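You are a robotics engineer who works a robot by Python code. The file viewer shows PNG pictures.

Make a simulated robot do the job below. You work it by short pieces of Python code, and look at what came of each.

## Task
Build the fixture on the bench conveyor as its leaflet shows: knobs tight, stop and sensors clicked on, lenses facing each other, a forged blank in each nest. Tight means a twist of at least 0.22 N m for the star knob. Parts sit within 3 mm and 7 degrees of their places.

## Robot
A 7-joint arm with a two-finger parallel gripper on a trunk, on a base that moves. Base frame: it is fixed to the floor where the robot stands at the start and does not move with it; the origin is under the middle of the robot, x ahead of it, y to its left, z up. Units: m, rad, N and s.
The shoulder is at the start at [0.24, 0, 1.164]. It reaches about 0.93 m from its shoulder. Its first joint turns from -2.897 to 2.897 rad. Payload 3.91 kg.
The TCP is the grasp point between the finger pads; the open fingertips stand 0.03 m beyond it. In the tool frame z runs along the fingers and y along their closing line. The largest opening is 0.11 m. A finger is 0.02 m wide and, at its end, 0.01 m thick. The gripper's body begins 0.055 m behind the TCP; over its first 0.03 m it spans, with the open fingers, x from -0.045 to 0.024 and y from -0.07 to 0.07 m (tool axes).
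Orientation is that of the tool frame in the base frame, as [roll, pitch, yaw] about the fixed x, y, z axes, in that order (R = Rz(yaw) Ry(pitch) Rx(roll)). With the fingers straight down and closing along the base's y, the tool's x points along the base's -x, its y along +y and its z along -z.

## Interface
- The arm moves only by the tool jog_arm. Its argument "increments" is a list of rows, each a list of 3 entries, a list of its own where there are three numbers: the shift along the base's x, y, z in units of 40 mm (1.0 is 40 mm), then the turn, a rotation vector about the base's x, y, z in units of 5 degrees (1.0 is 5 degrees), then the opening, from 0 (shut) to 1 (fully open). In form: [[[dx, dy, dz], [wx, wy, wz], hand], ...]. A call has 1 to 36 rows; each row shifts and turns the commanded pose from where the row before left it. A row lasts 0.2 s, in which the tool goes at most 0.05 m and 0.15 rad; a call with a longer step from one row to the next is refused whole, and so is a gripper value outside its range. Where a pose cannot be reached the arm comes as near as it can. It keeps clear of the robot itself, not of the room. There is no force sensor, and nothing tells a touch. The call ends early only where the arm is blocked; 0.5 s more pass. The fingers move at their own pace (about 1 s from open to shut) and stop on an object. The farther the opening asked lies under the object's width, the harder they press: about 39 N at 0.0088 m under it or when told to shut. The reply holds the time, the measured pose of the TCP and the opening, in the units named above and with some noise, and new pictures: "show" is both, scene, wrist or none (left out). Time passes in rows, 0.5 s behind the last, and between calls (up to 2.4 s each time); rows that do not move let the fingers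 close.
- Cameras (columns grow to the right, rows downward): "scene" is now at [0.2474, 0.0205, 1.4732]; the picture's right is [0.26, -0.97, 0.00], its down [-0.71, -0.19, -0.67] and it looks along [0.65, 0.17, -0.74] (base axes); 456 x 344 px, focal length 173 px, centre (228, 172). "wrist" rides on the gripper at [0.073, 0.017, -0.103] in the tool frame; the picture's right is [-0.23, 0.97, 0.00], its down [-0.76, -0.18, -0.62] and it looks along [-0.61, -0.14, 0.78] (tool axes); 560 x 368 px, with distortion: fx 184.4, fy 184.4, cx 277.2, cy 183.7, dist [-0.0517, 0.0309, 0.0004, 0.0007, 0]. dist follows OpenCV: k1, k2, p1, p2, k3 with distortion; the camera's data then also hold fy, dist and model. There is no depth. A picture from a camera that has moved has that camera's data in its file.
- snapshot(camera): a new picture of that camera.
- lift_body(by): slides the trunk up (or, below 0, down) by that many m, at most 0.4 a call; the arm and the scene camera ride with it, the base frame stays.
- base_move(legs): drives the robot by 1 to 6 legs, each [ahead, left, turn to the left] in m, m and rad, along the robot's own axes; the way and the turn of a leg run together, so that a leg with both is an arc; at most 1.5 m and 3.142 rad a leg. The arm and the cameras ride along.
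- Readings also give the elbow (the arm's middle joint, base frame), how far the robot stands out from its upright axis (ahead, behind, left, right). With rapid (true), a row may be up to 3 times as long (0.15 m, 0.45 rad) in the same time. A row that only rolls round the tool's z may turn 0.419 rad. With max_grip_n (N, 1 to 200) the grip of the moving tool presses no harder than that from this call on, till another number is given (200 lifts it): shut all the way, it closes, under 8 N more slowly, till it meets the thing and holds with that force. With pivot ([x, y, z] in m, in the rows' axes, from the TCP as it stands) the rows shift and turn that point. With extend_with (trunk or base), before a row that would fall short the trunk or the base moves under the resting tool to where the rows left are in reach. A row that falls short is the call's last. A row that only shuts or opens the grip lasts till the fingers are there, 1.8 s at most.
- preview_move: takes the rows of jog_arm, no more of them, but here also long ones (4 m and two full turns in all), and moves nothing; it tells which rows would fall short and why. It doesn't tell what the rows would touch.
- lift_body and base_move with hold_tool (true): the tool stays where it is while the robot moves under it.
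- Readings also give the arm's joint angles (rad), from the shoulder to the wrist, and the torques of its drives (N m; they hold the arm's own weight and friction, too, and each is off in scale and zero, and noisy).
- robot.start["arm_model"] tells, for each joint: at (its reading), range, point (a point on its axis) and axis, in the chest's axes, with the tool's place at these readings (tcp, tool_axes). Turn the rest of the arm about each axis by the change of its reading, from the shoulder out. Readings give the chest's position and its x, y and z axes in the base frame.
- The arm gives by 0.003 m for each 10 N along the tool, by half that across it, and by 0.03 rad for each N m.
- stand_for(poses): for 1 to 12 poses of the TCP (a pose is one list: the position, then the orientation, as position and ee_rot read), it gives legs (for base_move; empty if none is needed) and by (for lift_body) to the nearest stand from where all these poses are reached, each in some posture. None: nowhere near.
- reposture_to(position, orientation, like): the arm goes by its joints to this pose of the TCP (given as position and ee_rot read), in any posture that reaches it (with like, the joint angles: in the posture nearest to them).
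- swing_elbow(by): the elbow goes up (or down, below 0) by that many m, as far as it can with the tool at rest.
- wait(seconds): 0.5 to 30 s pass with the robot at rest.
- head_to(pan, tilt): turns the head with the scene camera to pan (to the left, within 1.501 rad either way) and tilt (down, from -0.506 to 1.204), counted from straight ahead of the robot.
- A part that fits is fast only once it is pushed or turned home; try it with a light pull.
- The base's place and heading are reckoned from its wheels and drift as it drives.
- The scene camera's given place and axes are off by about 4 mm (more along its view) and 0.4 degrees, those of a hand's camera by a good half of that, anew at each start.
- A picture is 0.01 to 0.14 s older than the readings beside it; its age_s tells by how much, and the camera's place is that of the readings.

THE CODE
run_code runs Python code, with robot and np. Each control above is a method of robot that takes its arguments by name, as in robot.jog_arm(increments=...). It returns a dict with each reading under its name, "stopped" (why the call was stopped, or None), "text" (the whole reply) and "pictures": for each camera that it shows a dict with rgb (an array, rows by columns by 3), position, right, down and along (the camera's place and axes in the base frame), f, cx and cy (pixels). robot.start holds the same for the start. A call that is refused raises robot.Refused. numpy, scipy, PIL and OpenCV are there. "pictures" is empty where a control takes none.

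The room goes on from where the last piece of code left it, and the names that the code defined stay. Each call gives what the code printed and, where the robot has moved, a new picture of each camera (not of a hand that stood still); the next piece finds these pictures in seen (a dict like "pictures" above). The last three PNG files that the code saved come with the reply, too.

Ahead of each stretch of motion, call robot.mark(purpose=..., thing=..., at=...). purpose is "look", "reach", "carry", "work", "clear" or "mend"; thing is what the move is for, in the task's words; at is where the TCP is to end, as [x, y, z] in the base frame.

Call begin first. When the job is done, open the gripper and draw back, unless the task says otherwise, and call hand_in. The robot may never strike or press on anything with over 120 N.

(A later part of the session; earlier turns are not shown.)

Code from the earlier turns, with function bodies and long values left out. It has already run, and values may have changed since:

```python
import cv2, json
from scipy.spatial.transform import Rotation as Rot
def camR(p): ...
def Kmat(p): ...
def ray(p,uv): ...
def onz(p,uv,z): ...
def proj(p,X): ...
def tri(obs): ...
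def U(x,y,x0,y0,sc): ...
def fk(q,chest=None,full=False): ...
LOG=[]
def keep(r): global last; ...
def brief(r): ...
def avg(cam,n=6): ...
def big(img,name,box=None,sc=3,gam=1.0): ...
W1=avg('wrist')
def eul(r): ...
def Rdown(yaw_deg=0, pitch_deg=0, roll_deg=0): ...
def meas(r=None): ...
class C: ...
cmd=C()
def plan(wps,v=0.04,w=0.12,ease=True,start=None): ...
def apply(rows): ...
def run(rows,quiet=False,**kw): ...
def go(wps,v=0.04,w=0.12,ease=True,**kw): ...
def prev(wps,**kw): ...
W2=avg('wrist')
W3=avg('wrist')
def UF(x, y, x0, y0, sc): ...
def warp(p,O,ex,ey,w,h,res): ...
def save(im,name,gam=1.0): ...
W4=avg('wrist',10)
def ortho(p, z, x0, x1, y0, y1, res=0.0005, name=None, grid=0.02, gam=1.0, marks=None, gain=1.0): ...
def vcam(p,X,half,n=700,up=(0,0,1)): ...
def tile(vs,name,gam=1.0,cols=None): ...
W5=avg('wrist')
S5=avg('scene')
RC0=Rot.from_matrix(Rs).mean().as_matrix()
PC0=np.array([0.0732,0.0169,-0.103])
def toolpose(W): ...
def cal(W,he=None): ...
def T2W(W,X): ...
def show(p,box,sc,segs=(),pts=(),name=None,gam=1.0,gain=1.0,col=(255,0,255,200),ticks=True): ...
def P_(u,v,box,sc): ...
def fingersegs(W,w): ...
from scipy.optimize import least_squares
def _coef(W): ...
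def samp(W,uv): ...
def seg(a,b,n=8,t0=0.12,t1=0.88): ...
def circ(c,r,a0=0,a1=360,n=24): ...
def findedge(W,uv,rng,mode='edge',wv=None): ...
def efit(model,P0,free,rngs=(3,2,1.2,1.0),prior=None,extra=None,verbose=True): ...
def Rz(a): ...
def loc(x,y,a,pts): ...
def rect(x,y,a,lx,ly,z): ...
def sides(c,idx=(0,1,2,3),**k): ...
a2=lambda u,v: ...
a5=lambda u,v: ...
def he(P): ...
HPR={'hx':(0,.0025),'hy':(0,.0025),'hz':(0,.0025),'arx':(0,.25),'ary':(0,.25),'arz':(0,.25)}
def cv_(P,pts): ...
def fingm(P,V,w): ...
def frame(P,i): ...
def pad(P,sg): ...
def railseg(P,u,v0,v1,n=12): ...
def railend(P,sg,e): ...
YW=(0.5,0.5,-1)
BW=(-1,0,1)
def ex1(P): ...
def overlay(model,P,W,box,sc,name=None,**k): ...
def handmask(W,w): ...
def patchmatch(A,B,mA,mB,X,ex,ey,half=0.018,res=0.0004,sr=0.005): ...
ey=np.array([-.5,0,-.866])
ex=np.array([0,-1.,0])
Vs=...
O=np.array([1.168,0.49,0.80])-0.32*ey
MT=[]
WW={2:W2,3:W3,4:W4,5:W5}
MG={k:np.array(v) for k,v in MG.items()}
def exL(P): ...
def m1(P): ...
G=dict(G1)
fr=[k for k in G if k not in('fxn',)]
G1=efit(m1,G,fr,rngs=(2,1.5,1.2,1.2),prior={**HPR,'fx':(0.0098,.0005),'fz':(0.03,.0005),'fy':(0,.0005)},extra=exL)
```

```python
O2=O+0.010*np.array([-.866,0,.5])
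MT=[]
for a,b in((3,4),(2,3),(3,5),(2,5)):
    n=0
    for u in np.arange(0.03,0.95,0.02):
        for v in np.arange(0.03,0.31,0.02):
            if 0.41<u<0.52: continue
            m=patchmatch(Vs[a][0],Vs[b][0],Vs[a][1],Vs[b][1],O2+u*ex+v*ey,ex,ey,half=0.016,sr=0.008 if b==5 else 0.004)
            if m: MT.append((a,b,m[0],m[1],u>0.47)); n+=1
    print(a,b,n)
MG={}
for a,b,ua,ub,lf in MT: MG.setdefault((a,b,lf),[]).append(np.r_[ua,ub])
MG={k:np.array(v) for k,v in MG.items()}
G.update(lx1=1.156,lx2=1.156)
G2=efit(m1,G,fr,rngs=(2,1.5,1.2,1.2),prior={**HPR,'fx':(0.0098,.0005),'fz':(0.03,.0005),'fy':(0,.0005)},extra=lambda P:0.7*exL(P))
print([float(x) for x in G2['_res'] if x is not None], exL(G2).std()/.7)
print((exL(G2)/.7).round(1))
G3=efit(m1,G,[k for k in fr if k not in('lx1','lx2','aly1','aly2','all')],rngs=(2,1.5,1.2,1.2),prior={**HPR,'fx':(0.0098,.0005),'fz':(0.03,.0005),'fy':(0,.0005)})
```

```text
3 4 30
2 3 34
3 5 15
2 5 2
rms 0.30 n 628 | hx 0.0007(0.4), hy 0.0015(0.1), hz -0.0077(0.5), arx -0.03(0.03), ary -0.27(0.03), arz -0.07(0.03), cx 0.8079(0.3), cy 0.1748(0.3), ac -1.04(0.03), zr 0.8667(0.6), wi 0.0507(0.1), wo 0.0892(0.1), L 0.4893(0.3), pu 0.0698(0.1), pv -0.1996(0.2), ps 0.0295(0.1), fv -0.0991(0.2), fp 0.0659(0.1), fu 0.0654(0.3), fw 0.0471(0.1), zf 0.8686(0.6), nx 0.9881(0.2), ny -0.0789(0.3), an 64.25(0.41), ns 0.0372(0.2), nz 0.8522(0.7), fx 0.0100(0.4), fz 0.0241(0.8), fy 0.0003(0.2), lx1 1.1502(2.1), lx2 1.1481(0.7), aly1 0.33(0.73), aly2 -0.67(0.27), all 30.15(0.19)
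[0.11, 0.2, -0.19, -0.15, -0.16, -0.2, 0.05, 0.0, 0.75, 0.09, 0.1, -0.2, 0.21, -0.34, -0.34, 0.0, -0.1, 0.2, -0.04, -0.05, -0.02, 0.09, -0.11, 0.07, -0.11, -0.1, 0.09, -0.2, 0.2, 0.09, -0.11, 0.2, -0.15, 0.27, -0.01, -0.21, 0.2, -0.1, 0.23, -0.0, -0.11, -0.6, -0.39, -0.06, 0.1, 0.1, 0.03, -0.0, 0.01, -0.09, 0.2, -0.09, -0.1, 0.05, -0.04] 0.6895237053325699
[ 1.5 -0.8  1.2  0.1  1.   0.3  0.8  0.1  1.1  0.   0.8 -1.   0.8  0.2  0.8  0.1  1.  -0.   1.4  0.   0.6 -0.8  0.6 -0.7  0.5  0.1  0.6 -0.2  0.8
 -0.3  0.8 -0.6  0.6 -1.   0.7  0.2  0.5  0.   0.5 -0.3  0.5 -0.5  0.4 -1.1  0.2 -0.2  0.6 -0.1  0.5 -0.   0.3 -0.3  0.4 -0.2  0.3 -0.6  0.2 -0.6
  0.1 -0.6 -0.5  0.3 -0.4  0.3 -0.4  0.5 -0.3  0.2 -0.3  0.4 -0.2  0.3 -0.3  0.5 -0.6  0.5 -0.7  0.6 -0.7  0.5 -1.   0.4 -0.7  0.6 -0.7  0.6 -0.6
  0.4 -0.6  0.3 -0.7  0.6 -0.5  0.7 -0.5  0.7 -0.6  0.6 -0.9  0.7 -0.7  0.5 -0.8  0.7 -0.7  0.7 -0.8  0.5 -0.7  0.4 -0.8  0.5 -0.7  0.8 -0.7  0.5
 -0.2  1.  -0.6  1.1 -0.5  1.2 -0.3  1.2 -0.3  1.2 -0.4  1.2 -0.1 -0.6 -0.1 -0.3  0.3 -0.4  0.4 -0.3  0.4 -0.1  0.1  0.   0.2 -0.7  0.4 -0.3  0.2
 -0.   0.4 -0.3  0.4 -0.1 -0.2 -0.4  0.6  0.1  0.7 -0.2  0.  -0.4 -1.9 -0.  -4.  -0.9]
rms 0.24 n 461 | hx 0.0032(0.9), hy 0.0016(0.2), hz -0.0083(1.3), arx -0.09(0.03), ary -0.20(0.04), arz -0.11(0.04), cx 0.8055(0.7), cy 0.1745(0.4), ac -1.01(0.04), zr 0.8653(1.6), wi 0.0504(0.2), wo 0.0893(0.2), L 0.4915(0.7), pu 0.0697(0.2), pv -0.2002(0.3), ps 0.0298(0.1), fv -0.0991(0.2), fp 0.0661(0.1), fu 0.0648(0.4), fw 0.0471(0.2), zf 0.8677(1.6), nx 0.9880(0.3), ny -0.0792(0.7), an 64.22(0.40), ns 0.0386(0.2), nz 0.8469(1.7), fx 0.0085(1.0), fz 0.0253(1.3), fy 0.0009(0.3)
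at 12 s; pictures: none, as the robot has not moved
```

```python
for r_,W in zip(LOG[1:6],[W1,W2,W3,W4,W5]):
    ch=np.array(r_['chest axes']).T
    p,R=fk(r_['joint angles']); p=ch@p+r_['chest position']; R=ch@R; tp,tR=toolpose(W)
    print(((p-tp)*1e3).round(1),np.degrees(Rot.from_matrix(R@tR.T).as_rotvec()).round(2), r_['chest axes'][2], r_['robot x, y, heading'])
def pert(V,P,k):
    if 'dx'+k not in P: return V
    V=dict(V); Rr=Rot.from_rotvec(np.radians([P['ax'+k],P['ay'+k],P['az'+k]])).as_matrix(); d=np.array([P['dx'+k],P['dy'+k],P['dz'+k]])
    V['position']=V['tp']+Rr@(V['position']-V['tp'])+d
    for n in('right','down','along'): V[n]=Rr@V[n]
    V['tp']=V['tp']+d; V['tR']=Rr@V['tR']
    return V
def T2W(W,X):
    if 'tp' in W: return np.array(X,float)@W['tR'].T+W['tp']
    p,R=toolpose(W); return np.array(X,float)@R.T+p
VK={id(W1):'1',id(W2):'2',id(W3):'3',id(W4):'4',id(W5):'5'}
cal0=cal
def mp(model):
    def f(P):
        global cal
        cal=lambda W,h=None: pert(cal0(W,h),P,VK.get(id(W.get('raw',W)),'_'))
        try: return model(P)
        finally: cal=cal0
    return f
def pp(keys,sd=0.0005,sa=0.08):
    return {n+k:(0,sd if n[0]=='d' else sa) for k in keys for n in('dx','dy','dz','ax','ay','az')}
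PP=pp('12345'); G=dict(G3); G.pop('_res'); G.update({k:0. for k in PP}); G.update(fx=.01,fz=.03,hz=-0.002,hx=0.001,fy=0,zr=0.861,zf=0.863,nz=0.843,ns=0.039)
G4=efit(mp(m1),G,[k for k in G if k not in('fxn',)],rngs=(2,1.5,1.2),prior={**HPR,**PP,'fx':(0.0098,.0003),'fz':(0.03,.0002),'fy':(0,.0002)},extra=lambda P:0.5*mp(exL)(P))
print(mp(exL)(G4).std()/.7)
```

```text
[-0.3  0.6  0.9] [ 0.1  -0.05 -0.03] [0.0, 0.0, 1.0] [0.2229, 0.1997, -0.002]
[-0.3  0.   0.5] [0.04 0.08 0.  ] [-0.0001, 0.0, 1.0] [0.2229, 0.1997, -0.002]
[ 0.7 -1.1  1.8] [-0.05 -0.1  -0.12] [0.0, 0.0, 1.0] [0.2229, 0.1997, -0.002]
[2.1 1.2 1.7] [ 0.02  0.02 -0.03] [0.0, 0.0, 1.0] [0.2229, 0.1997, -0.002]
[1.9 0.9 2.3] [-0.01 -0.14 -0.1 ] [0.0001, 0.0, 1.0] [0.2229, 0.1997, -0.002]
rms 0.18 n 656 | hx 0.0018(0.5), hy 0.0017(0.2), hz -0.0026(0.7), arx -0.03(0.07), ary -0.35(0.09), arz -0.06(0.07), cx 0.8083(0.8), cy 0.1750(0.4), ac -1.01(0.07), zr 0.8610(0.8), wi 0.0502(0.3), wo 0.0889(0.3), L 0.4906(0.7), pu 0.0694(0.3), pv -0.2001(0.3), ps 0.0296(0.1), fv -0.0994(0.3), fp 0.0661(0.1), fu 0.0644(0.5), fw 0.0471(0.2), zf 0.8630(0.8), nx 0.9886(0.8), ny -0.0791(0.5), an 64.21(0.42), ns 0.0374(0.2), nz 0.8459(0.8), fx 0.0097(0.3), fz 0.0299(0.2), fy 0.0006(0.2), lx1 1.1647(2.8), lx2 1.1521(1.4), aly1 -0.68(0.88), aly2 -1.10(0.42), all 29.80(0.30), dx1 0.0006(0.8), dy1 0.0002(0.5), dz1 0.0001(0.5), ax1 0.04(0.08), ay1 -0.05(0.09), az1 0.04(0.07), dx2 -0.0005(0.6), dy2 -0.0002(0.4), dz2 0.0005(0.5), ax2 0.13(0.08), ay2 0.07(0.10), az2 0.09(0.06), dx3 -0.0003(0.5), dy3 -0.0002(0.4), dz3 0.0001(0.4), ax3 -0.01(0.06), ay3 0.01(0.08), az3 -0.11(0.09), dx4 -0.0002(0.5), dy4 0.0002(0.4), dz4 -0.0012(0.7), ax4 0.04(0.08), ay4 0.02(0.08), az4 -0.01(0.08), dx5 0.0007(0.7), dy5 -0.0000(0.5), dz5 -0.0001(0.4), ax5 0.03(0.08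), ay5 -0.07(0.10), az5 -0.04(0.06)
0.22891883837178054
at 12 s; pictures: none, as the robot has not moved
```

```python
HE=he(G4); CV={k:G4[k] for k in('cx','cy','ac','zr','wi','wo','L','pu','pv','ps','fv','fp','fu','fw','zf')}
def st(n=4):
    W=cal(avg('wrist',n)); d=W['tp']-cmd.p
    print('cam-tcp',W['tp'],'err mm',(d*1e3).round(1),'rot err',np.degrees(Rot.from_matrix(W['tR']@cmd.R.T).as_rotvec()).round(2))
    return W
go([([0.989,-0.079,0.885],Rdown(64.2),0.062),([0.989,-0.079,0.852],None,0.058,0.02)],v=0.025)
W6=st()
def nestsegs(x,y,a,zt,ns=0.04,h=0.04,bl=0.06,bw=0.042,bh=0.008):
    o=[]
    for lx,ly,z in((ns,ns,zt),(bl,bw,zt-h+bh),(bl,bw,zt-h)):
        c=rect(x,y,a,lx,ly,z); o.append(np.vstack([c,c[:1]]))
    return o
show(W6,(200,90,370,240),8,nestsegs(0.9886,-0.0791,64.2,0.842),name='a.png');
```

```text
t 13.7 pos [ 0.9892 -0.0762  0.851 ] err mm [ 0.2  2.8 -1. ] rot err deg [-0.01  0.24 -0.05] open 0.0583
   q [1.161, 1.492, -1.749, 1.365, 1.529, -1.384, -0.909] tq [-0.76, 16.81, 9.24, 0.22, 0.01, -0.13, 0.1] elb [0.636, -0.1157, 1.1262] chz 1.1614
cam-tcp [ 0.9898 -0.0784  0.8512] err mm [ 0.8  0.6 -0.8] rot err [-0.04  0.14  0.04]
at 14 s; pictures: scene, wrist, a.png
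```

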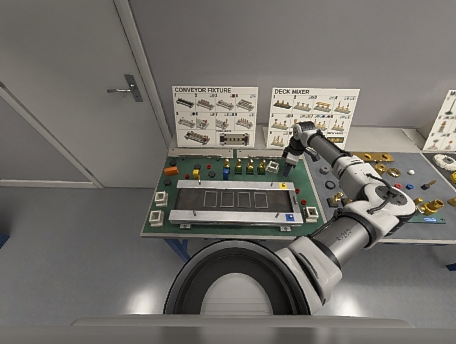

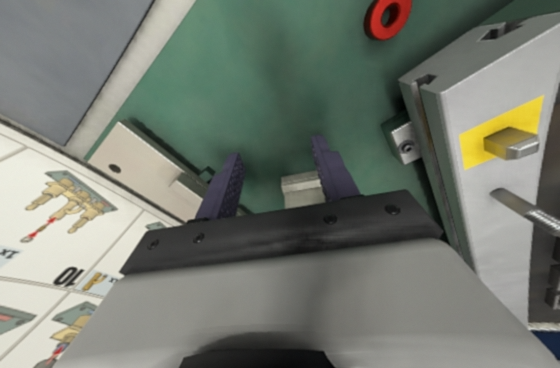

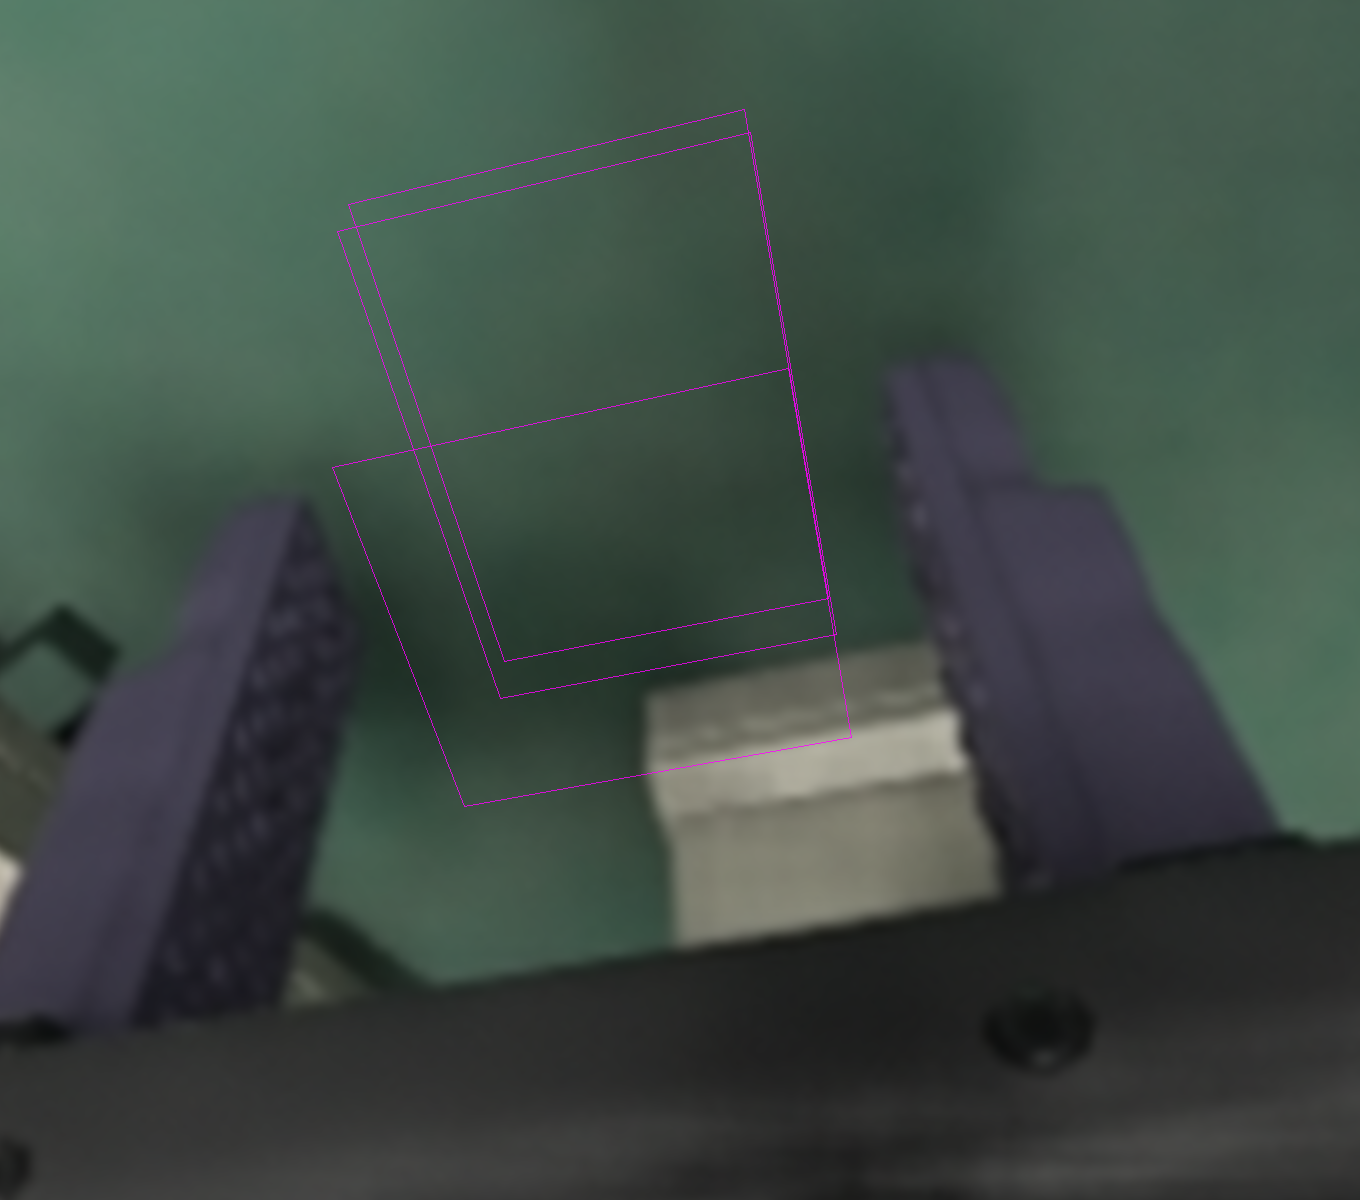

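```python
S6=avg('scene')
tile([show(S5,(235,140,325,200),8),show(S6,(235,140,325,200),8)],'a.png')
bx=(200,90,370,240)
print(onz(W6,[P_(648,695,bx,8),P_(930,640,bx,8)],0.802),onz(W6,[P_(650,770,bx,8),P_(955,712,bx,8)],0.812))
print(last['text'])
cmd_=(np.array([0.995,-0.088,0.92]),Rdown(63),0.085/0.11)
for row in plan([([0.989,-0.079,0.885],Rdown(64.2),0.062),([0.989,-0.079,0.852],None,0.058,0.02)],v=0.025,start=cmd_): print(np.round(row[0],3),np.round(row[1],3),row[2])
tile([show(W5,(190,60,400,240),4),show(W6,(190,60,400,240),4)],'b.png')
```

```text
[[ 1.0096 -0.0453  0.802 ]
 [ 0.9762 -0.0296  0.802 ]] [[ 1.0123 -0.0418  0.812 ]
 [ 0.9772 -0.0253  0.812 ]]
time_s: 13.7
position: [0.9892, -0.0762, 0.851]
ee_rot: [3.138, -0.002, -2.022]
opening: 0.0583
joint angles: [1.161, 1.492, -1.749, 1.365, 1.529, -1.384, -0.909]
joint torques: [-0.76, 16.81, 9.24, 0.22, 0.01, -0.13, 0.1]
elbow: [0.636, -0.1157, 1.1262]
joints allow a turn about the tool's z of: [3.84, -2.094]
trunk travel left (down, up): [-0.679, 0.004]
robot x, y, heading: [0.2229, 0.1997, -0.002]
stands out: [0.828, 0.34, 0.34, 0.376]
chest position: [0.3646, 0.1986, 1.1614]
chest axes: [[1.0, -0.0025, -0.0001], [0.0025, 1.0, 0.0], [0.0001, 0.0, 1.0]]
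head pan, tilt: [0.0, 0.901]
[-0.04   0.06  -0.233] [0.    0.    0.064] 0.717160733122276
[-0.08   0.12  -0.465] [0.    0.    0.128] 0.6060276539122824
[-0.03   0.046 -0.418] [0.    0.    0.049] 0.5530192787332325
[ 0.     0.    -0.389] [0. 0. 0.] 0.5358549110928957
[ 0.     0.    -0.195] [0. 0. 0.] 0.5272727272727273
at 14 s; pictures: a.png, b.png
```

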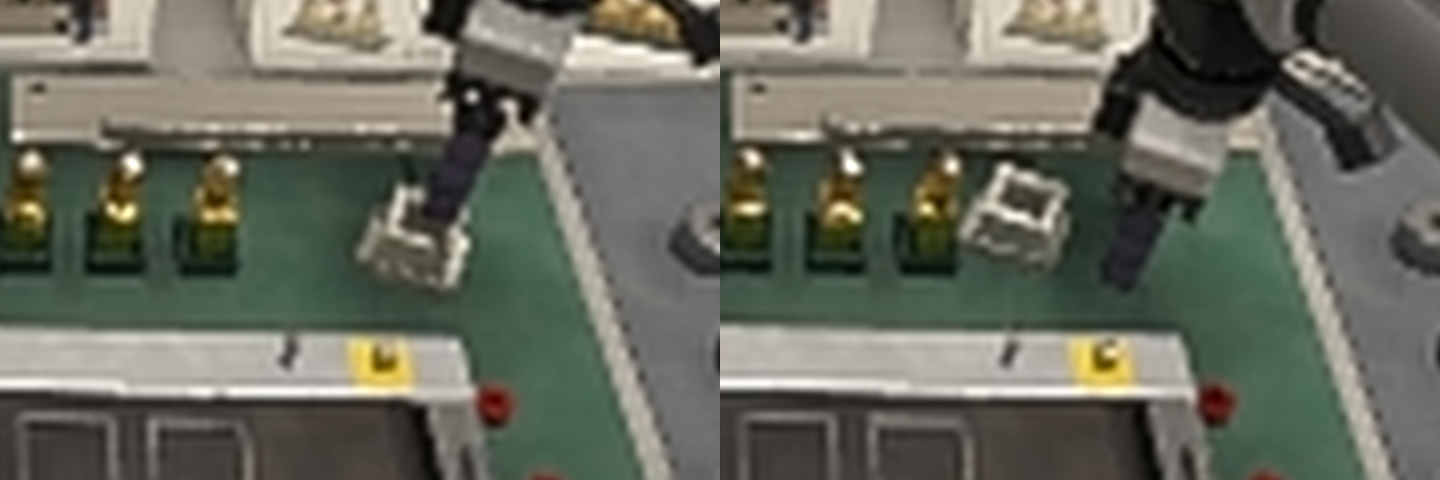

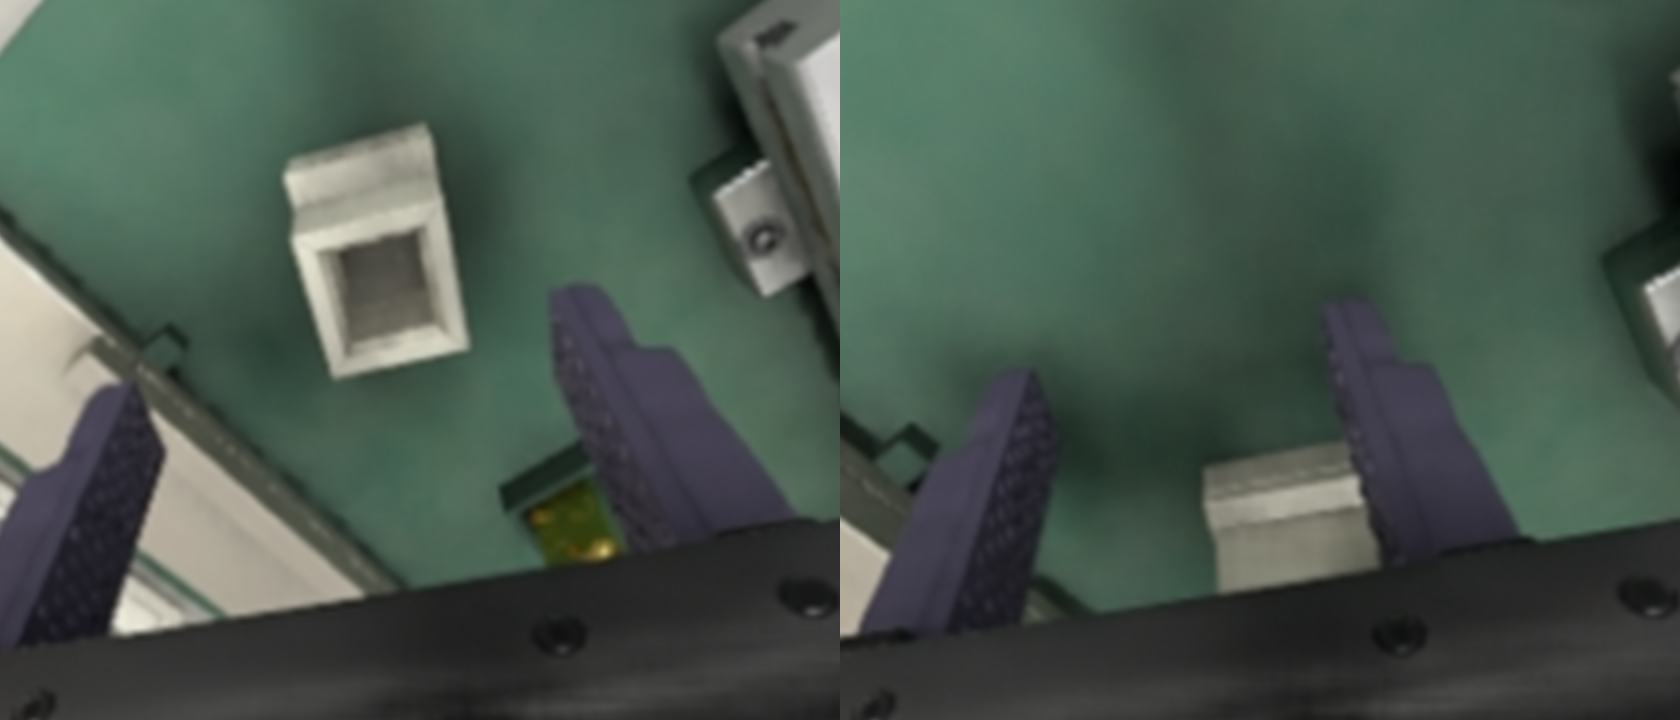

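```python
robot.mark(purpose='mend',thing='nest',at=[1.007,-0.006,0.852])
go([([0.992,-0.068,0.885],None,0.062),([1.008,-0.006,0.895],None,0.062)],v=0.03)
W7=st()
show(W7,(200,90,370,240),8,nestsegs(1.007,-0.006,64.2,0.842),name='a.png');
```

```text
t 15.2 pos [ 1.0083 -0.0049  0.8943] err mm [ 0.3  1.1 -0.7] rot err deg [-0.06  0.13 -0.05] open 0.0625
   q [1.08, 1.543, -1.702, 1.454, 1.557, -1.443, -0.745] tq [-1.17, 15.89, 9.33, -0.26, -0.1, 0.0, 0.1] elb [0.6635, -0.1045, 1.1485] chz 1.1622
cam-tcp [ 1.0069 -0.0058  0.8947] err mm [-1.1  0.2 -0.3] rot err [-0.05  0.23 -0.04]
at 15 s; pictures: scene, wrist, a.png
```

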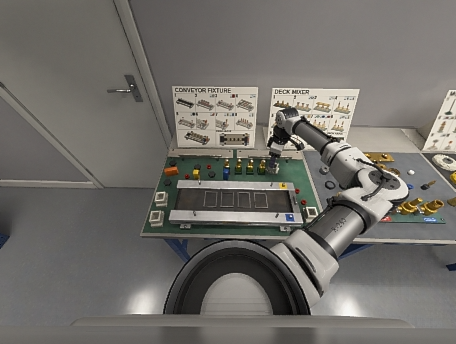

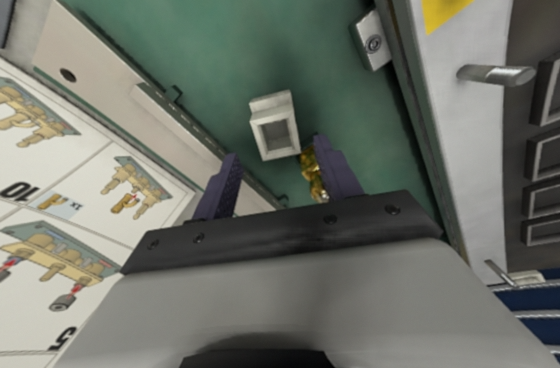

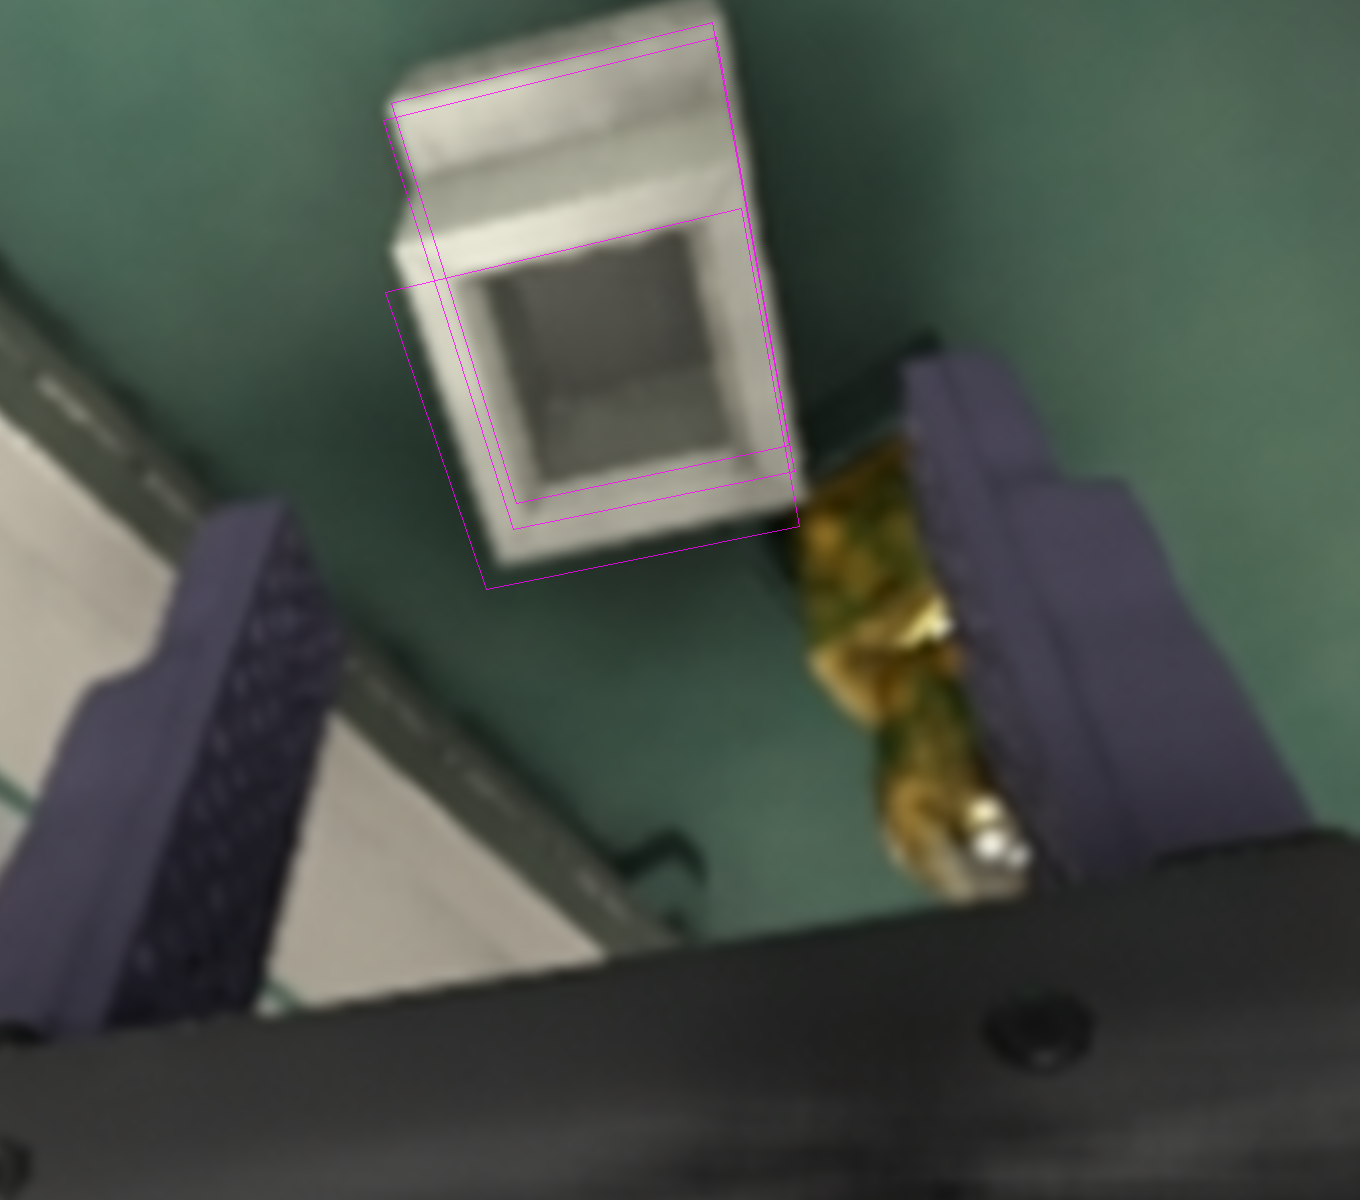

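```python
VK[id(W7['raw'])]='7'; VK[id(W6['raw'])]='6'
def nestm(V,P,x,y,a,zt,top=(0,1,3),front=True):
    n=rect(x,y,a,P['ns'],P['ns'],zt); o=[(V,s_) for s_ in sides(n,top)]
    return o
def m2(P):
    V2,V5,V7=cal(W2),cal(W5),cal(W7); o=[]
    o+=nestm(V2,P,P['nx'],P['ny'],P['an'],P['nz'],(0,1,2,3))+nestm(V5,P,P['nx'],P['ny'],P['an'],P['nz'],(0,1,2,3))+nestm(V7,P,P['mx'],P['my'],P['am'],P['nz'],(0,1,2,3))
    for V,x,y,a in((V5,P['nx'],P['ny'],P['an']),(V7,P['mx'],P['my'],P['am'])):
        b=rect(x,y,a,P['bl'],P['bw'],P['z0']); t=rect(x,y,a,P['bl'],P['bw'],P['z0']+P['bh'])
        o+=[(V,seg(b[2],b[3])),(V,seg(t[2],t[1],4,0.02,0.14)),(V,seg(t[3],t[0],4,0.02,0.14))]
    t=rect(P['nx'],P['ny'],P['an'],P['bl'],P['bw'],P['z0']+P['bh'])
    o+=[(V2,seg(t[0],t[1]))]
    return o
N=dict(nx=0.989,ny=-0.0795,an=64.2,ns=0.039,nz=0.842,mx=1.0045,my=-0.009,am=64.2,bl=0.061,bw=0.042,z0=0.80,bh=0.009)
N.update({k:G4[k] for k in pp('25')})
N=efit(mp(m2),N,['nx','ny','an','ns','nz','mx','my','am','bl','bw','z0','bh'],rngs=(1.5,1.2,1,1),prior={'bh':(0.009,0.002),'z0':(0.8,0.004)})
print([float(x) for x in N['_res'] if x is not None])
tile([overlay(mp(m2),N,W7,(235,80,325,170),6),overlay(mp(m2),N,W5,(240,75,330,165),6),overlay(mp(m2),N,W2,(105,125,159,179),10)],'a.png')
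bx=(200,90,370,240)
V2=pert(cal(W2),G4,'2')
print('ball4',tri([(V2,UF(1162,320,0,110,3)),(W7,P_(965,830,bx,8))]))
print('holder',onz(W7,[P_(935,330,bx,8),P_(805,420,bx,8)],0.80))
```

```text
rms 0.20 n 111 | nx 0.9881(0.1), ny -0.0806(0.1), an 64.33(0.28), ns 0.0386(0.1), nz 0.8432(0.2), mx 1.0039(0.1), my -0.0079(0.1), am 64.43(0.25), bl 0.0632(1.3), bw 0.0402(0.3), z0 0.8079(3.0), bh 0.0101(2.1)
[0.3, -0.0, 0.24, -0.22, 0.17, -0.21, 0.04, 0.08, -0.82, -0.01, -0.2, 0.12, -0.04, 0.1, -0.07, 0.06, 0.03]
ball4 (array([0.9952, 0.0455, 0.8763]), [[0.5, 0.7], [1.1, -1.4]])
holder [[0.9749 0.0292 0.8   ]
 [0.9973 0.0291 0.8   ]]
at 15 s; pictures: a.png
```

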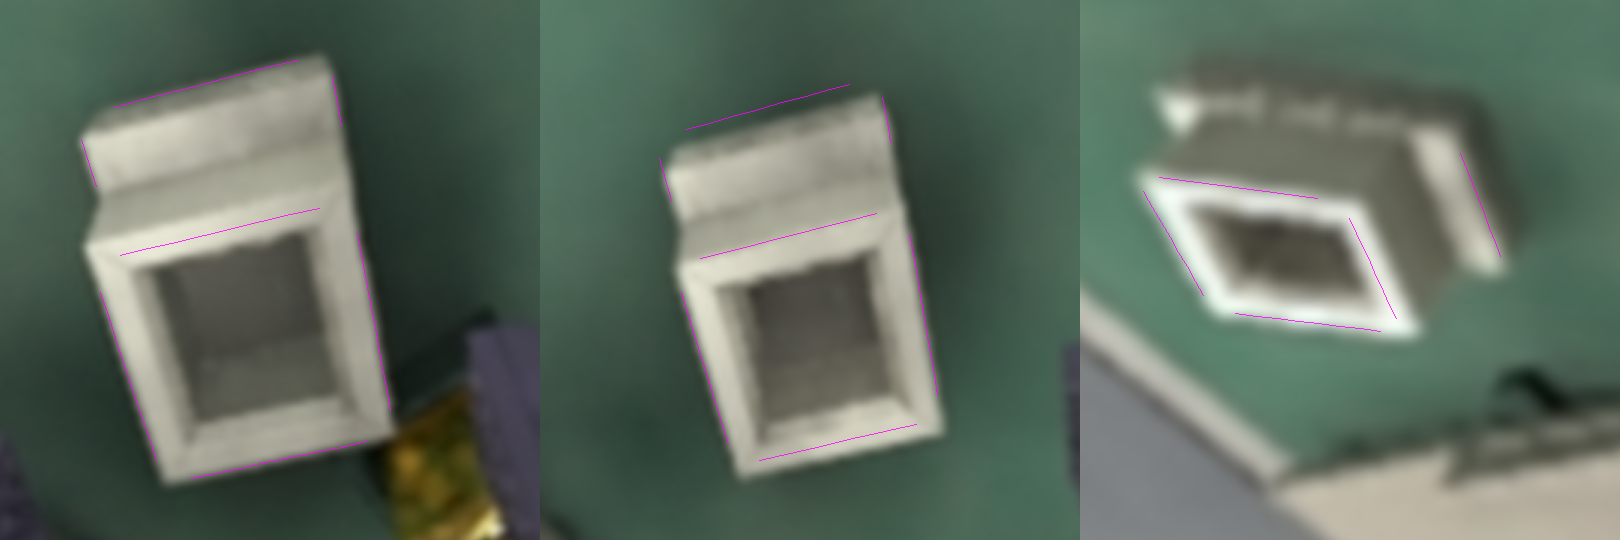

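```python
robot.mark(purpose='reach',thing='nest',at=[1.004,-0.008,0.852])
go([([1.004,-0.008,0.875],Rdown(64.3),0.056),([1.004,-0.008,0.852],None,0.056)],v=0.02)
W8=st()
def corners_fit(V,box,sc,obs,model,P0,free,prior=None):
    """obs: list of (u,v) in the enlarged picture; model(P)-> same number of 3D points"""
    uv=np.array([P_(u,v,box,sc) for u,v in obs])
    return efit(lambda P:[],P0,free,rngs=(0,),prior=prior,extra=lambda P:(proj(V,np.array(model(P)))-uv).ravel())
show(W8,(200,90,370,240),8,nestsegs(1.004,-0.008,64.3,0.842),name='a.png');
```

```text
t 16.1 pos [ 1.0037 -0.0078  0.8524] err mm [-0.3  0.2  0.4] rot err deg [-0.01  0.24 -0.15] open 0.0566
   q [1.08, 1.478, -1.738, 1.436, 1.499, -1.398, -0.752] tq [-0.75, 16.34, 9.22, 0.53, -0.06, -0.05, 0.12] elb [0.6622, -0.1001, 1.1248] chz 1.1622
cam-tcp [ 1.006  -0.0069  0.8517] err mm [ 2.   1.1 -0.3] rot err [-0.09  0.24 -0.02]
at 16 s; pictures: scene, wrist, a.png
```

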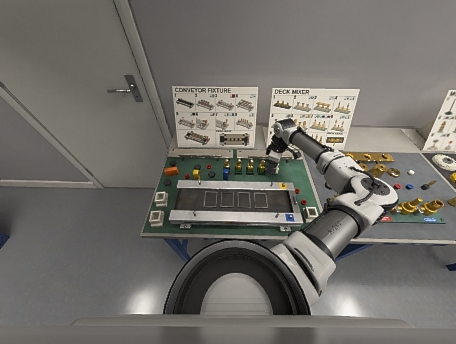

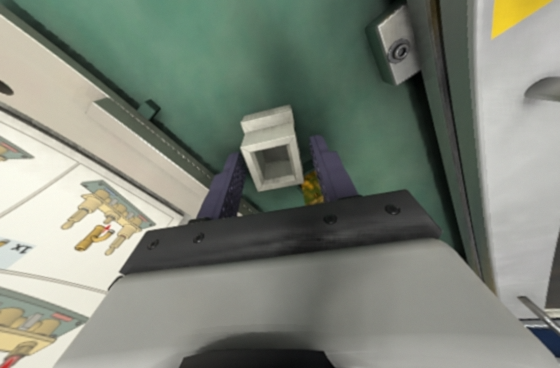

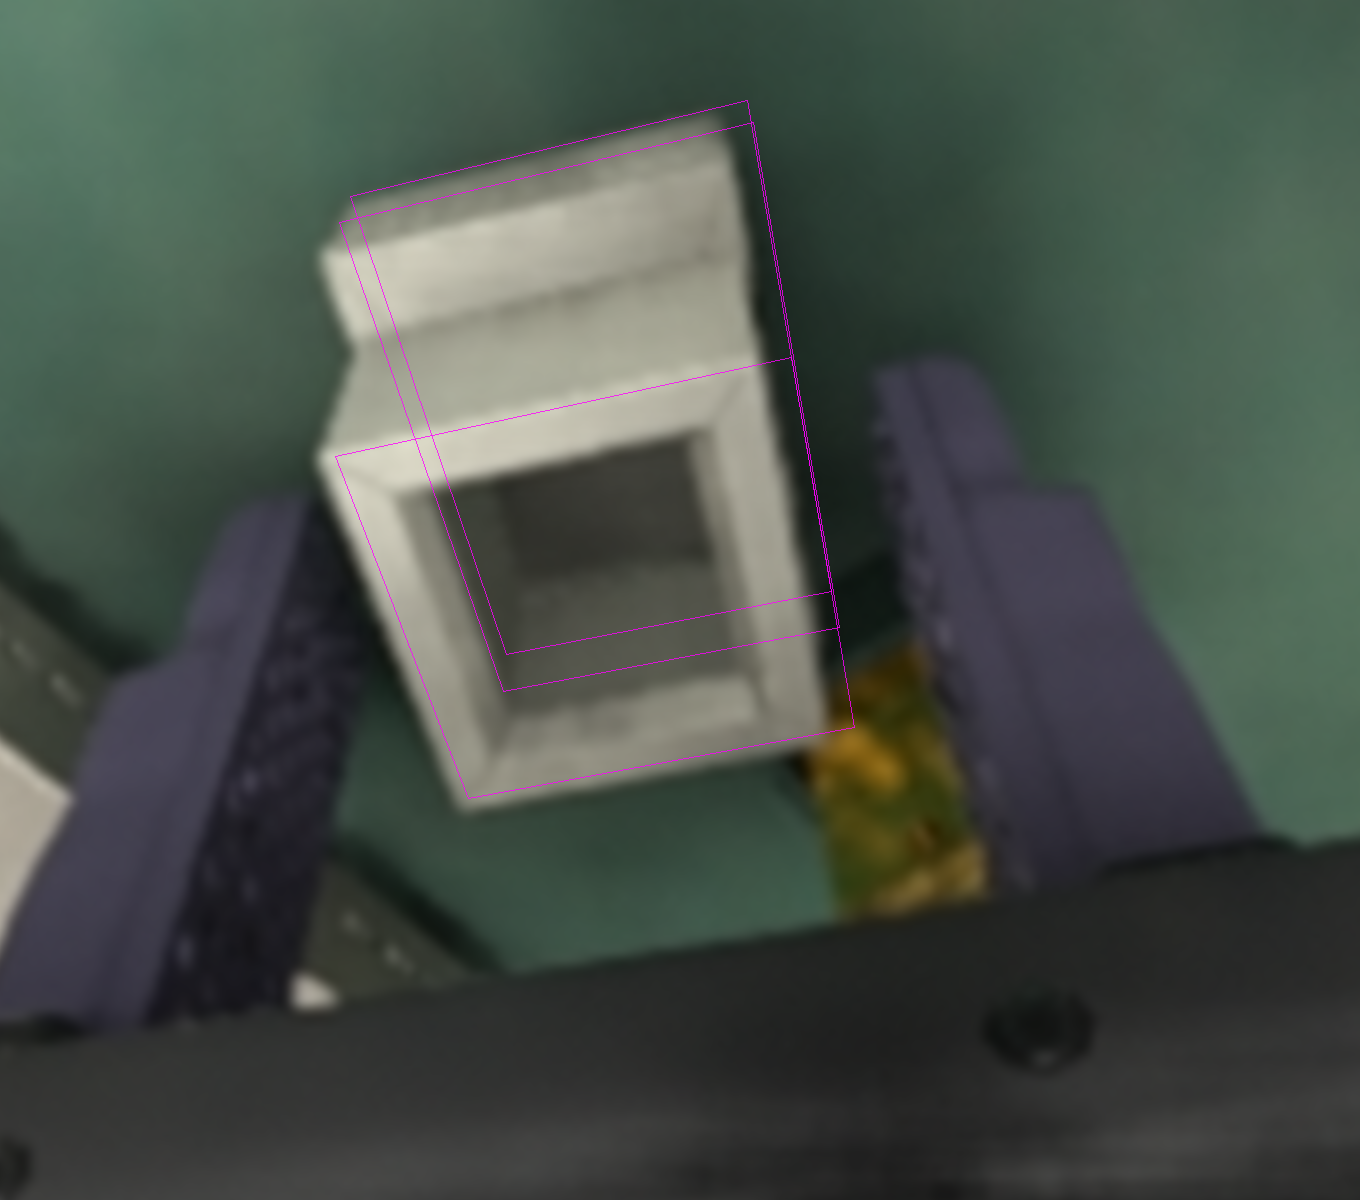

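```python
def grip(w,**kw): return run([[[0,0,0],[0,0,0],w/0.11]],**kw)
BIAS=np.array([0.0003,0.0005,-0.0002])
def st(n=4,free=True,quiet=False):
    raw=avg('wrist',n); cp,cR=toolpose(raw); p,R=meas()
    raw['cmdp']=cmd.p.copy(); raw['cmdR']=cmd.R.copy(); raw['camp']=cp; raw['readp']=p; raw['open']=last['opening']
    tp=(0.4*(cmd.p+BIAS)+0.3*cp+0.3*p) if free else (cp+p)/2
    tR=Rot.from_matrix([cR,R]).mean().as_matrix()
    Rc=tR@RC0; raw['position']=tp+tR@PC0; raw['right'],raw['down'],raw['along']=Rc.T
    if not quiet: print('est',tp,'cam-cmd',((cp-cmd.p)*1e3).round(1),'read-cmd',((p-cmd.p)*1e3).round(1),'rot',np.degrees(Rot.from_matrix(tR@cmd.R.T).as_rotvec()).round(2))
    return cal(raw)
grip(0.0)
W9=st()
robot.mark(purpose='carry',thing='nest',at=[0.8066,0.076,0.905])
go([([1.002,-0.008,0.90],None),([0.975,0.004,0.958],Rdown(55)),([0.84,0.062,0.962],Rdown(5)),([0.8066,0.076,0.945],Rdown(-1)),([0.8066,0.076,0.925],None,None,0.02)])
W10=st()
show(W10,(180,40,400,240),6,[np.vstack([frame(CV,i),frame(CV,i)[:1]]) for i in range(4)],name='a.png');
```

```text
t 17.1 pos [ 1.0034 -0.008   0.8527] err mm [-0.6  0.   0.7] rot err deg [-0.06  0.13 -0.15] open 0.0372
   q [1.08, 1.482, -1.747, 1.436, 1.504, -1.389, -0.752] tq [-1.27, 15.55, 9.42, 0.14, 0.14, -0.12, 0.03] elb [0.6642, -0.099, 1.1274] chz 1.1641
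est [ 1.0044 -0.0075  0.8521] cam-cmd [ 1.6  0.9 -0. ] read-cmd [-0.6  0.   0.7] rot [-0.09  0.17 -0.08]
t 20.4 pos [0.8058 0.0771 0.9256] err mm [-0.8  1.1  0.6] rot err deg [-0.2   0.23  0.11] open 0.0372
   q [1.468, 1.635, -1.707, 2.278, 1.531, -1.429, 0.824] tq [-0.84, 10.45, 8.57, -0.06, 0.02, 0.0, 0.04] elb [0.5346, -0.1575, 1.1837] chz 1.1654
est [0.8067 0.0768 0.9253] cam-cmd [0.7 0.8 0.6] read-cmd [-0.8  1.1  0.6] rot [-0.17  0.22  0.07]
at 20 s; pictures: scene, wrist, a.png
```

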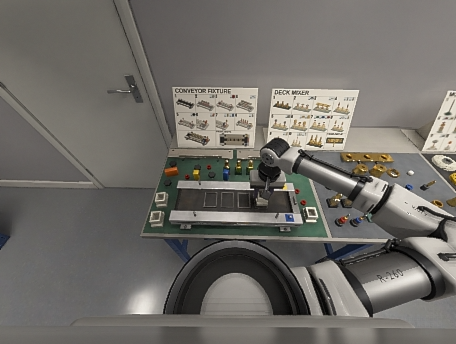

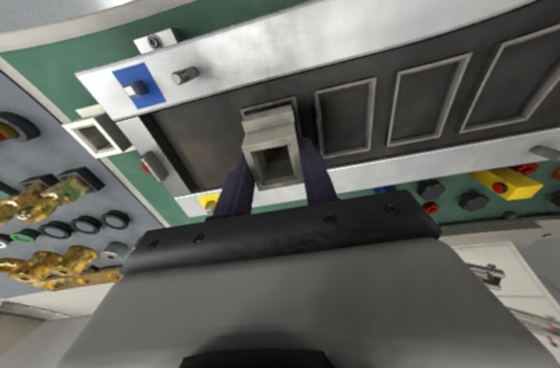

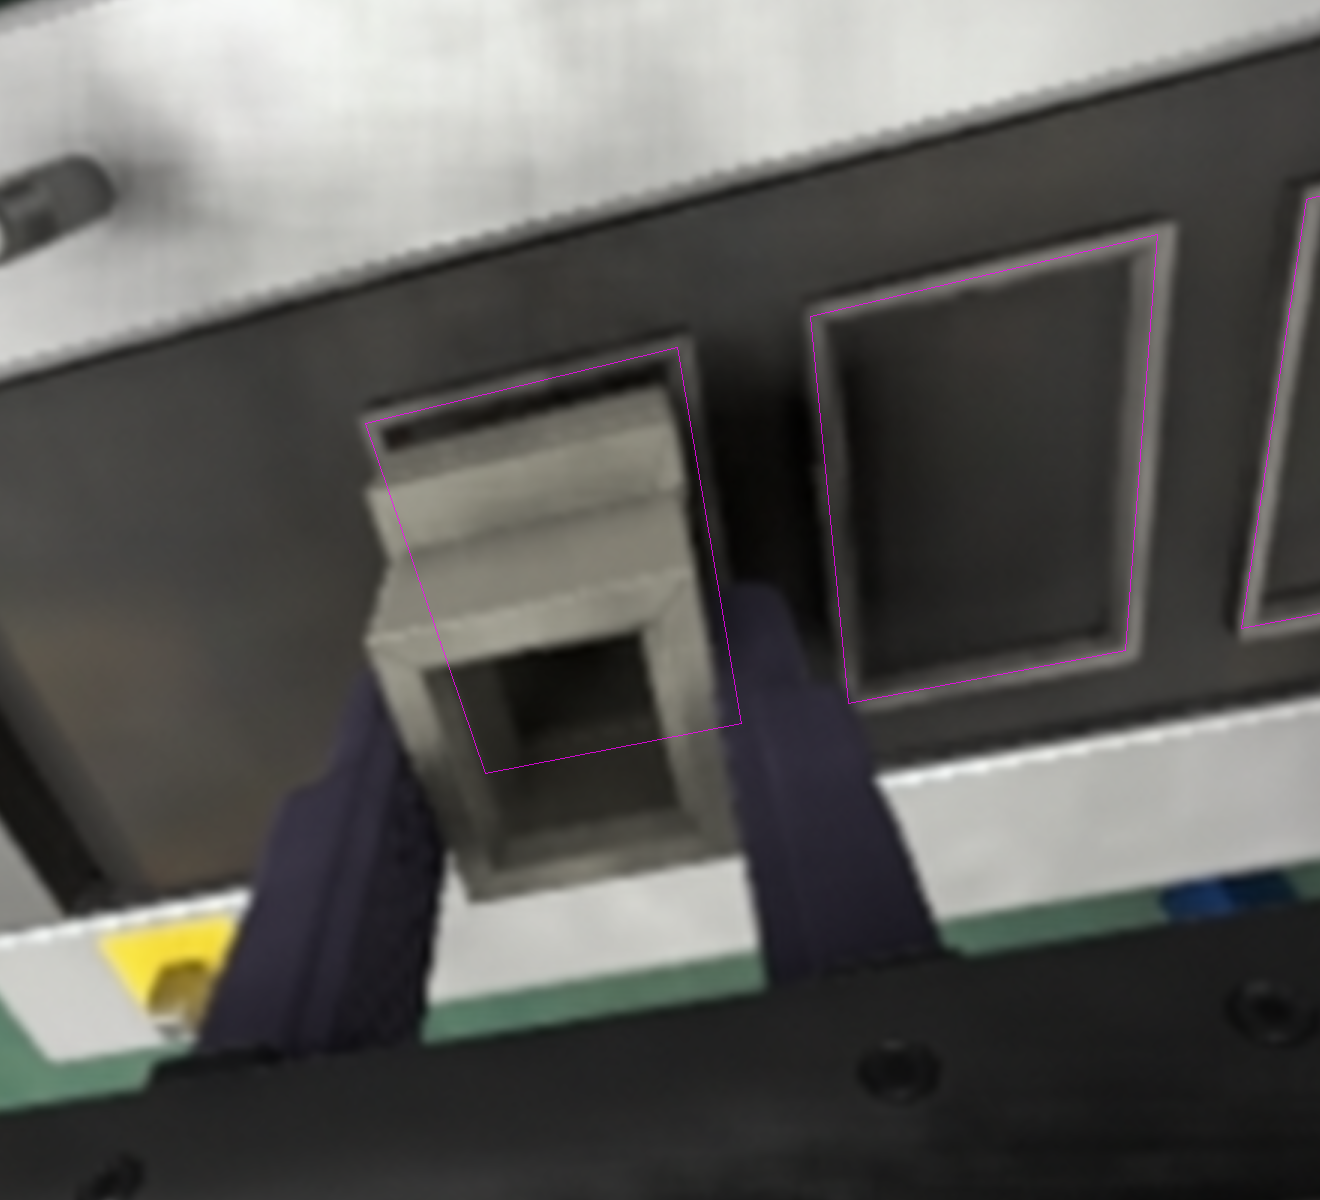

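```python
def efit(model,P0,free,rngs=(3,2,1.2,1.0),prior=None,extra=None,verbose=True):
    P=dict(P0); prior=prior or {}
    sc=np.array([1.0 if k.startswith('a') else 1e-3 for k in free])
    for rng in rngs:
        obs=[findedge(m[0],proj(m[0],m[1]),rng,*m[2:]) for m in model(P)] if rng else []
        def res(x):
            Q=dict(P); Q.update(zip(free,x*sc)); r=[]
            if rng:
                for m,(e,n,ok) in zip(model(Q),obs): r.append((((proj(m[0],m[1])-e)*n).sum(1))[ok])
            for k,(v,sg) in prior.items(): r.append([0.3*(Q[k]-v)/sg])
            if extra: r.append(extra(Q))
            return np.concatenate(r)
        o=least_squares(res,np.array([P[k] for k in free])/sc,loss='soft_l1',f_scale=0.3 if rng else 1,x_scale=1.0)
        P.update(zip(free,[float(v) for v in o.x*sc]))
    if verbose:
        cov=np.linalg.pinv(o.jac.T@o.jac)*0.3**2
        print('rms %.2f n %d |'%(np.sqrt(np.mean(o.fun**2)),len(o.fun)),', '.join(('%s %.2f(%.2f)'%(k,P[k],e) if k.startswith('a') else '%s %.4f(%.1f)'%(k,P[k],e)) for k,e in zip(free,np.sqrt(np.diag(cov))) if not(k[:2] in('dx','dy','dz','ax','ay','az') and k[2:].isdigit())))
    P['_res']=[round(float(np.median((((proj(m[0],m[1])-e)*n).sum(1))[ok])),2) if ok.any() else None for m,(e,n,ok) in zip(model(P),obs)]
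    return P
def nest_tool(P):
    h=P['ns']/2; zt=P['zt']; zb=zt+P['H']; ox,oy=P['ox'],P['oy']; l=P['bl']/2; w=P['bw']/2
    return np.array([[ox+h,oy-h,zt],[ox+h,oy+h,zt],[ox-h,oy+h,zt],[ox-h,oy-h,zt],[ox+l,oy-w,zb-P['bh']],[ox+l,oy+w,zb-P['bh']],[ox+l,oy-w,zb],[ox+l,oy+w,zb],[ox+h,oy-h,zb-P['bh']],[ox+h,oy+h,zb-P['bh']]])
bx=(180,40,400,240)
ob=[(365,640),(695,568),(742,855),(468,903),(366,490),(678,420),(385,452),(660,388),(398,558),(680,492)]
NT=corners_fit(W10,bx,6,ob,lambda P:T2W(W10,nest_tool(P)),dict(ns=.04,zt=.01,H=.04,ox=0,oy=0,bl=.06,bw=.04,bh=.01),['ns','zt','H','ox','oy','bl','bw','bh'],prior={'ns':(0.039,0.001),'H':(0.042,0.003),'bl':(0.06,0.002)})
# frames: outer top edges
CV['fuo']=0.0675; CV['fwo']=0.050
def frameo(P,i):
    c=cv_(P,[[0,P['fv']+i*P['fp'],0]])[0]; return rect(c[0],c[1],P['ac'],P['fuo'],P['fwo'],P['zf'])
def m3(P):
    o=[]
    for i in(1,2): o+=[(W10,x) for x in sides(frameo(P,i))]
    o+=[(W10,x) for x in sides(frameo(P,3),(0,1))]+[(W10,x) for x in sides(frameo(P,0),(2,))]
    f=frameo(P,0); o+=[(W10,seg(f[3],f[0],5,0.03,0.25))]
    o+=[(W10,railseg(P,-P['wi'],-0.2,0.1,20)),(W10,railseg(P,P['wi'],-0.05,0.15,14))]
    o+=[(W10,x,'edge',BW) for x in sides(pad(P,-1),(0,2,3))]
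    return o
F=efit(m3,CV,['cx','cy','ac','zf','fuo','fwo','zr','wi','pu'],rngs=(1.2,1,1),prior={'zf':(0.863,0.003)}); print(F['_res'])
overlay(m3,F,W10,(100,10,500,210),4,'a.png');
```

```text
rms 0.68 n 23 | ns 0.0396(0.8), zt 0.0112(2.4), H 0.0413(1.3), ox 0.0009(1.5), oy -0.0005(0.4), bl 0.0585(1.2), bw 0.0406(0.9), bh 0.0153(0.8)
rms 0.16 n 150 | cx 0.8083(0.1), cy 0.1753(0.1), ac -1.12(0.03), zf 0.8642(0.1), fuo 0.0677(0.1), fwo 0.0501(0.1), zr 0.8615(0.1), wi 0.0502(0.1), pu 0.0697(0.1)
[-0.01, 0.19, 0.01, 0.04, 0.09, -0.16, 0.01, -0.11, -0.01, -0.01, -0.09, 0.39, 0.01, 0.09, -0.09, -0.11, -0.12]
at 20 s; pictures: a.png
```

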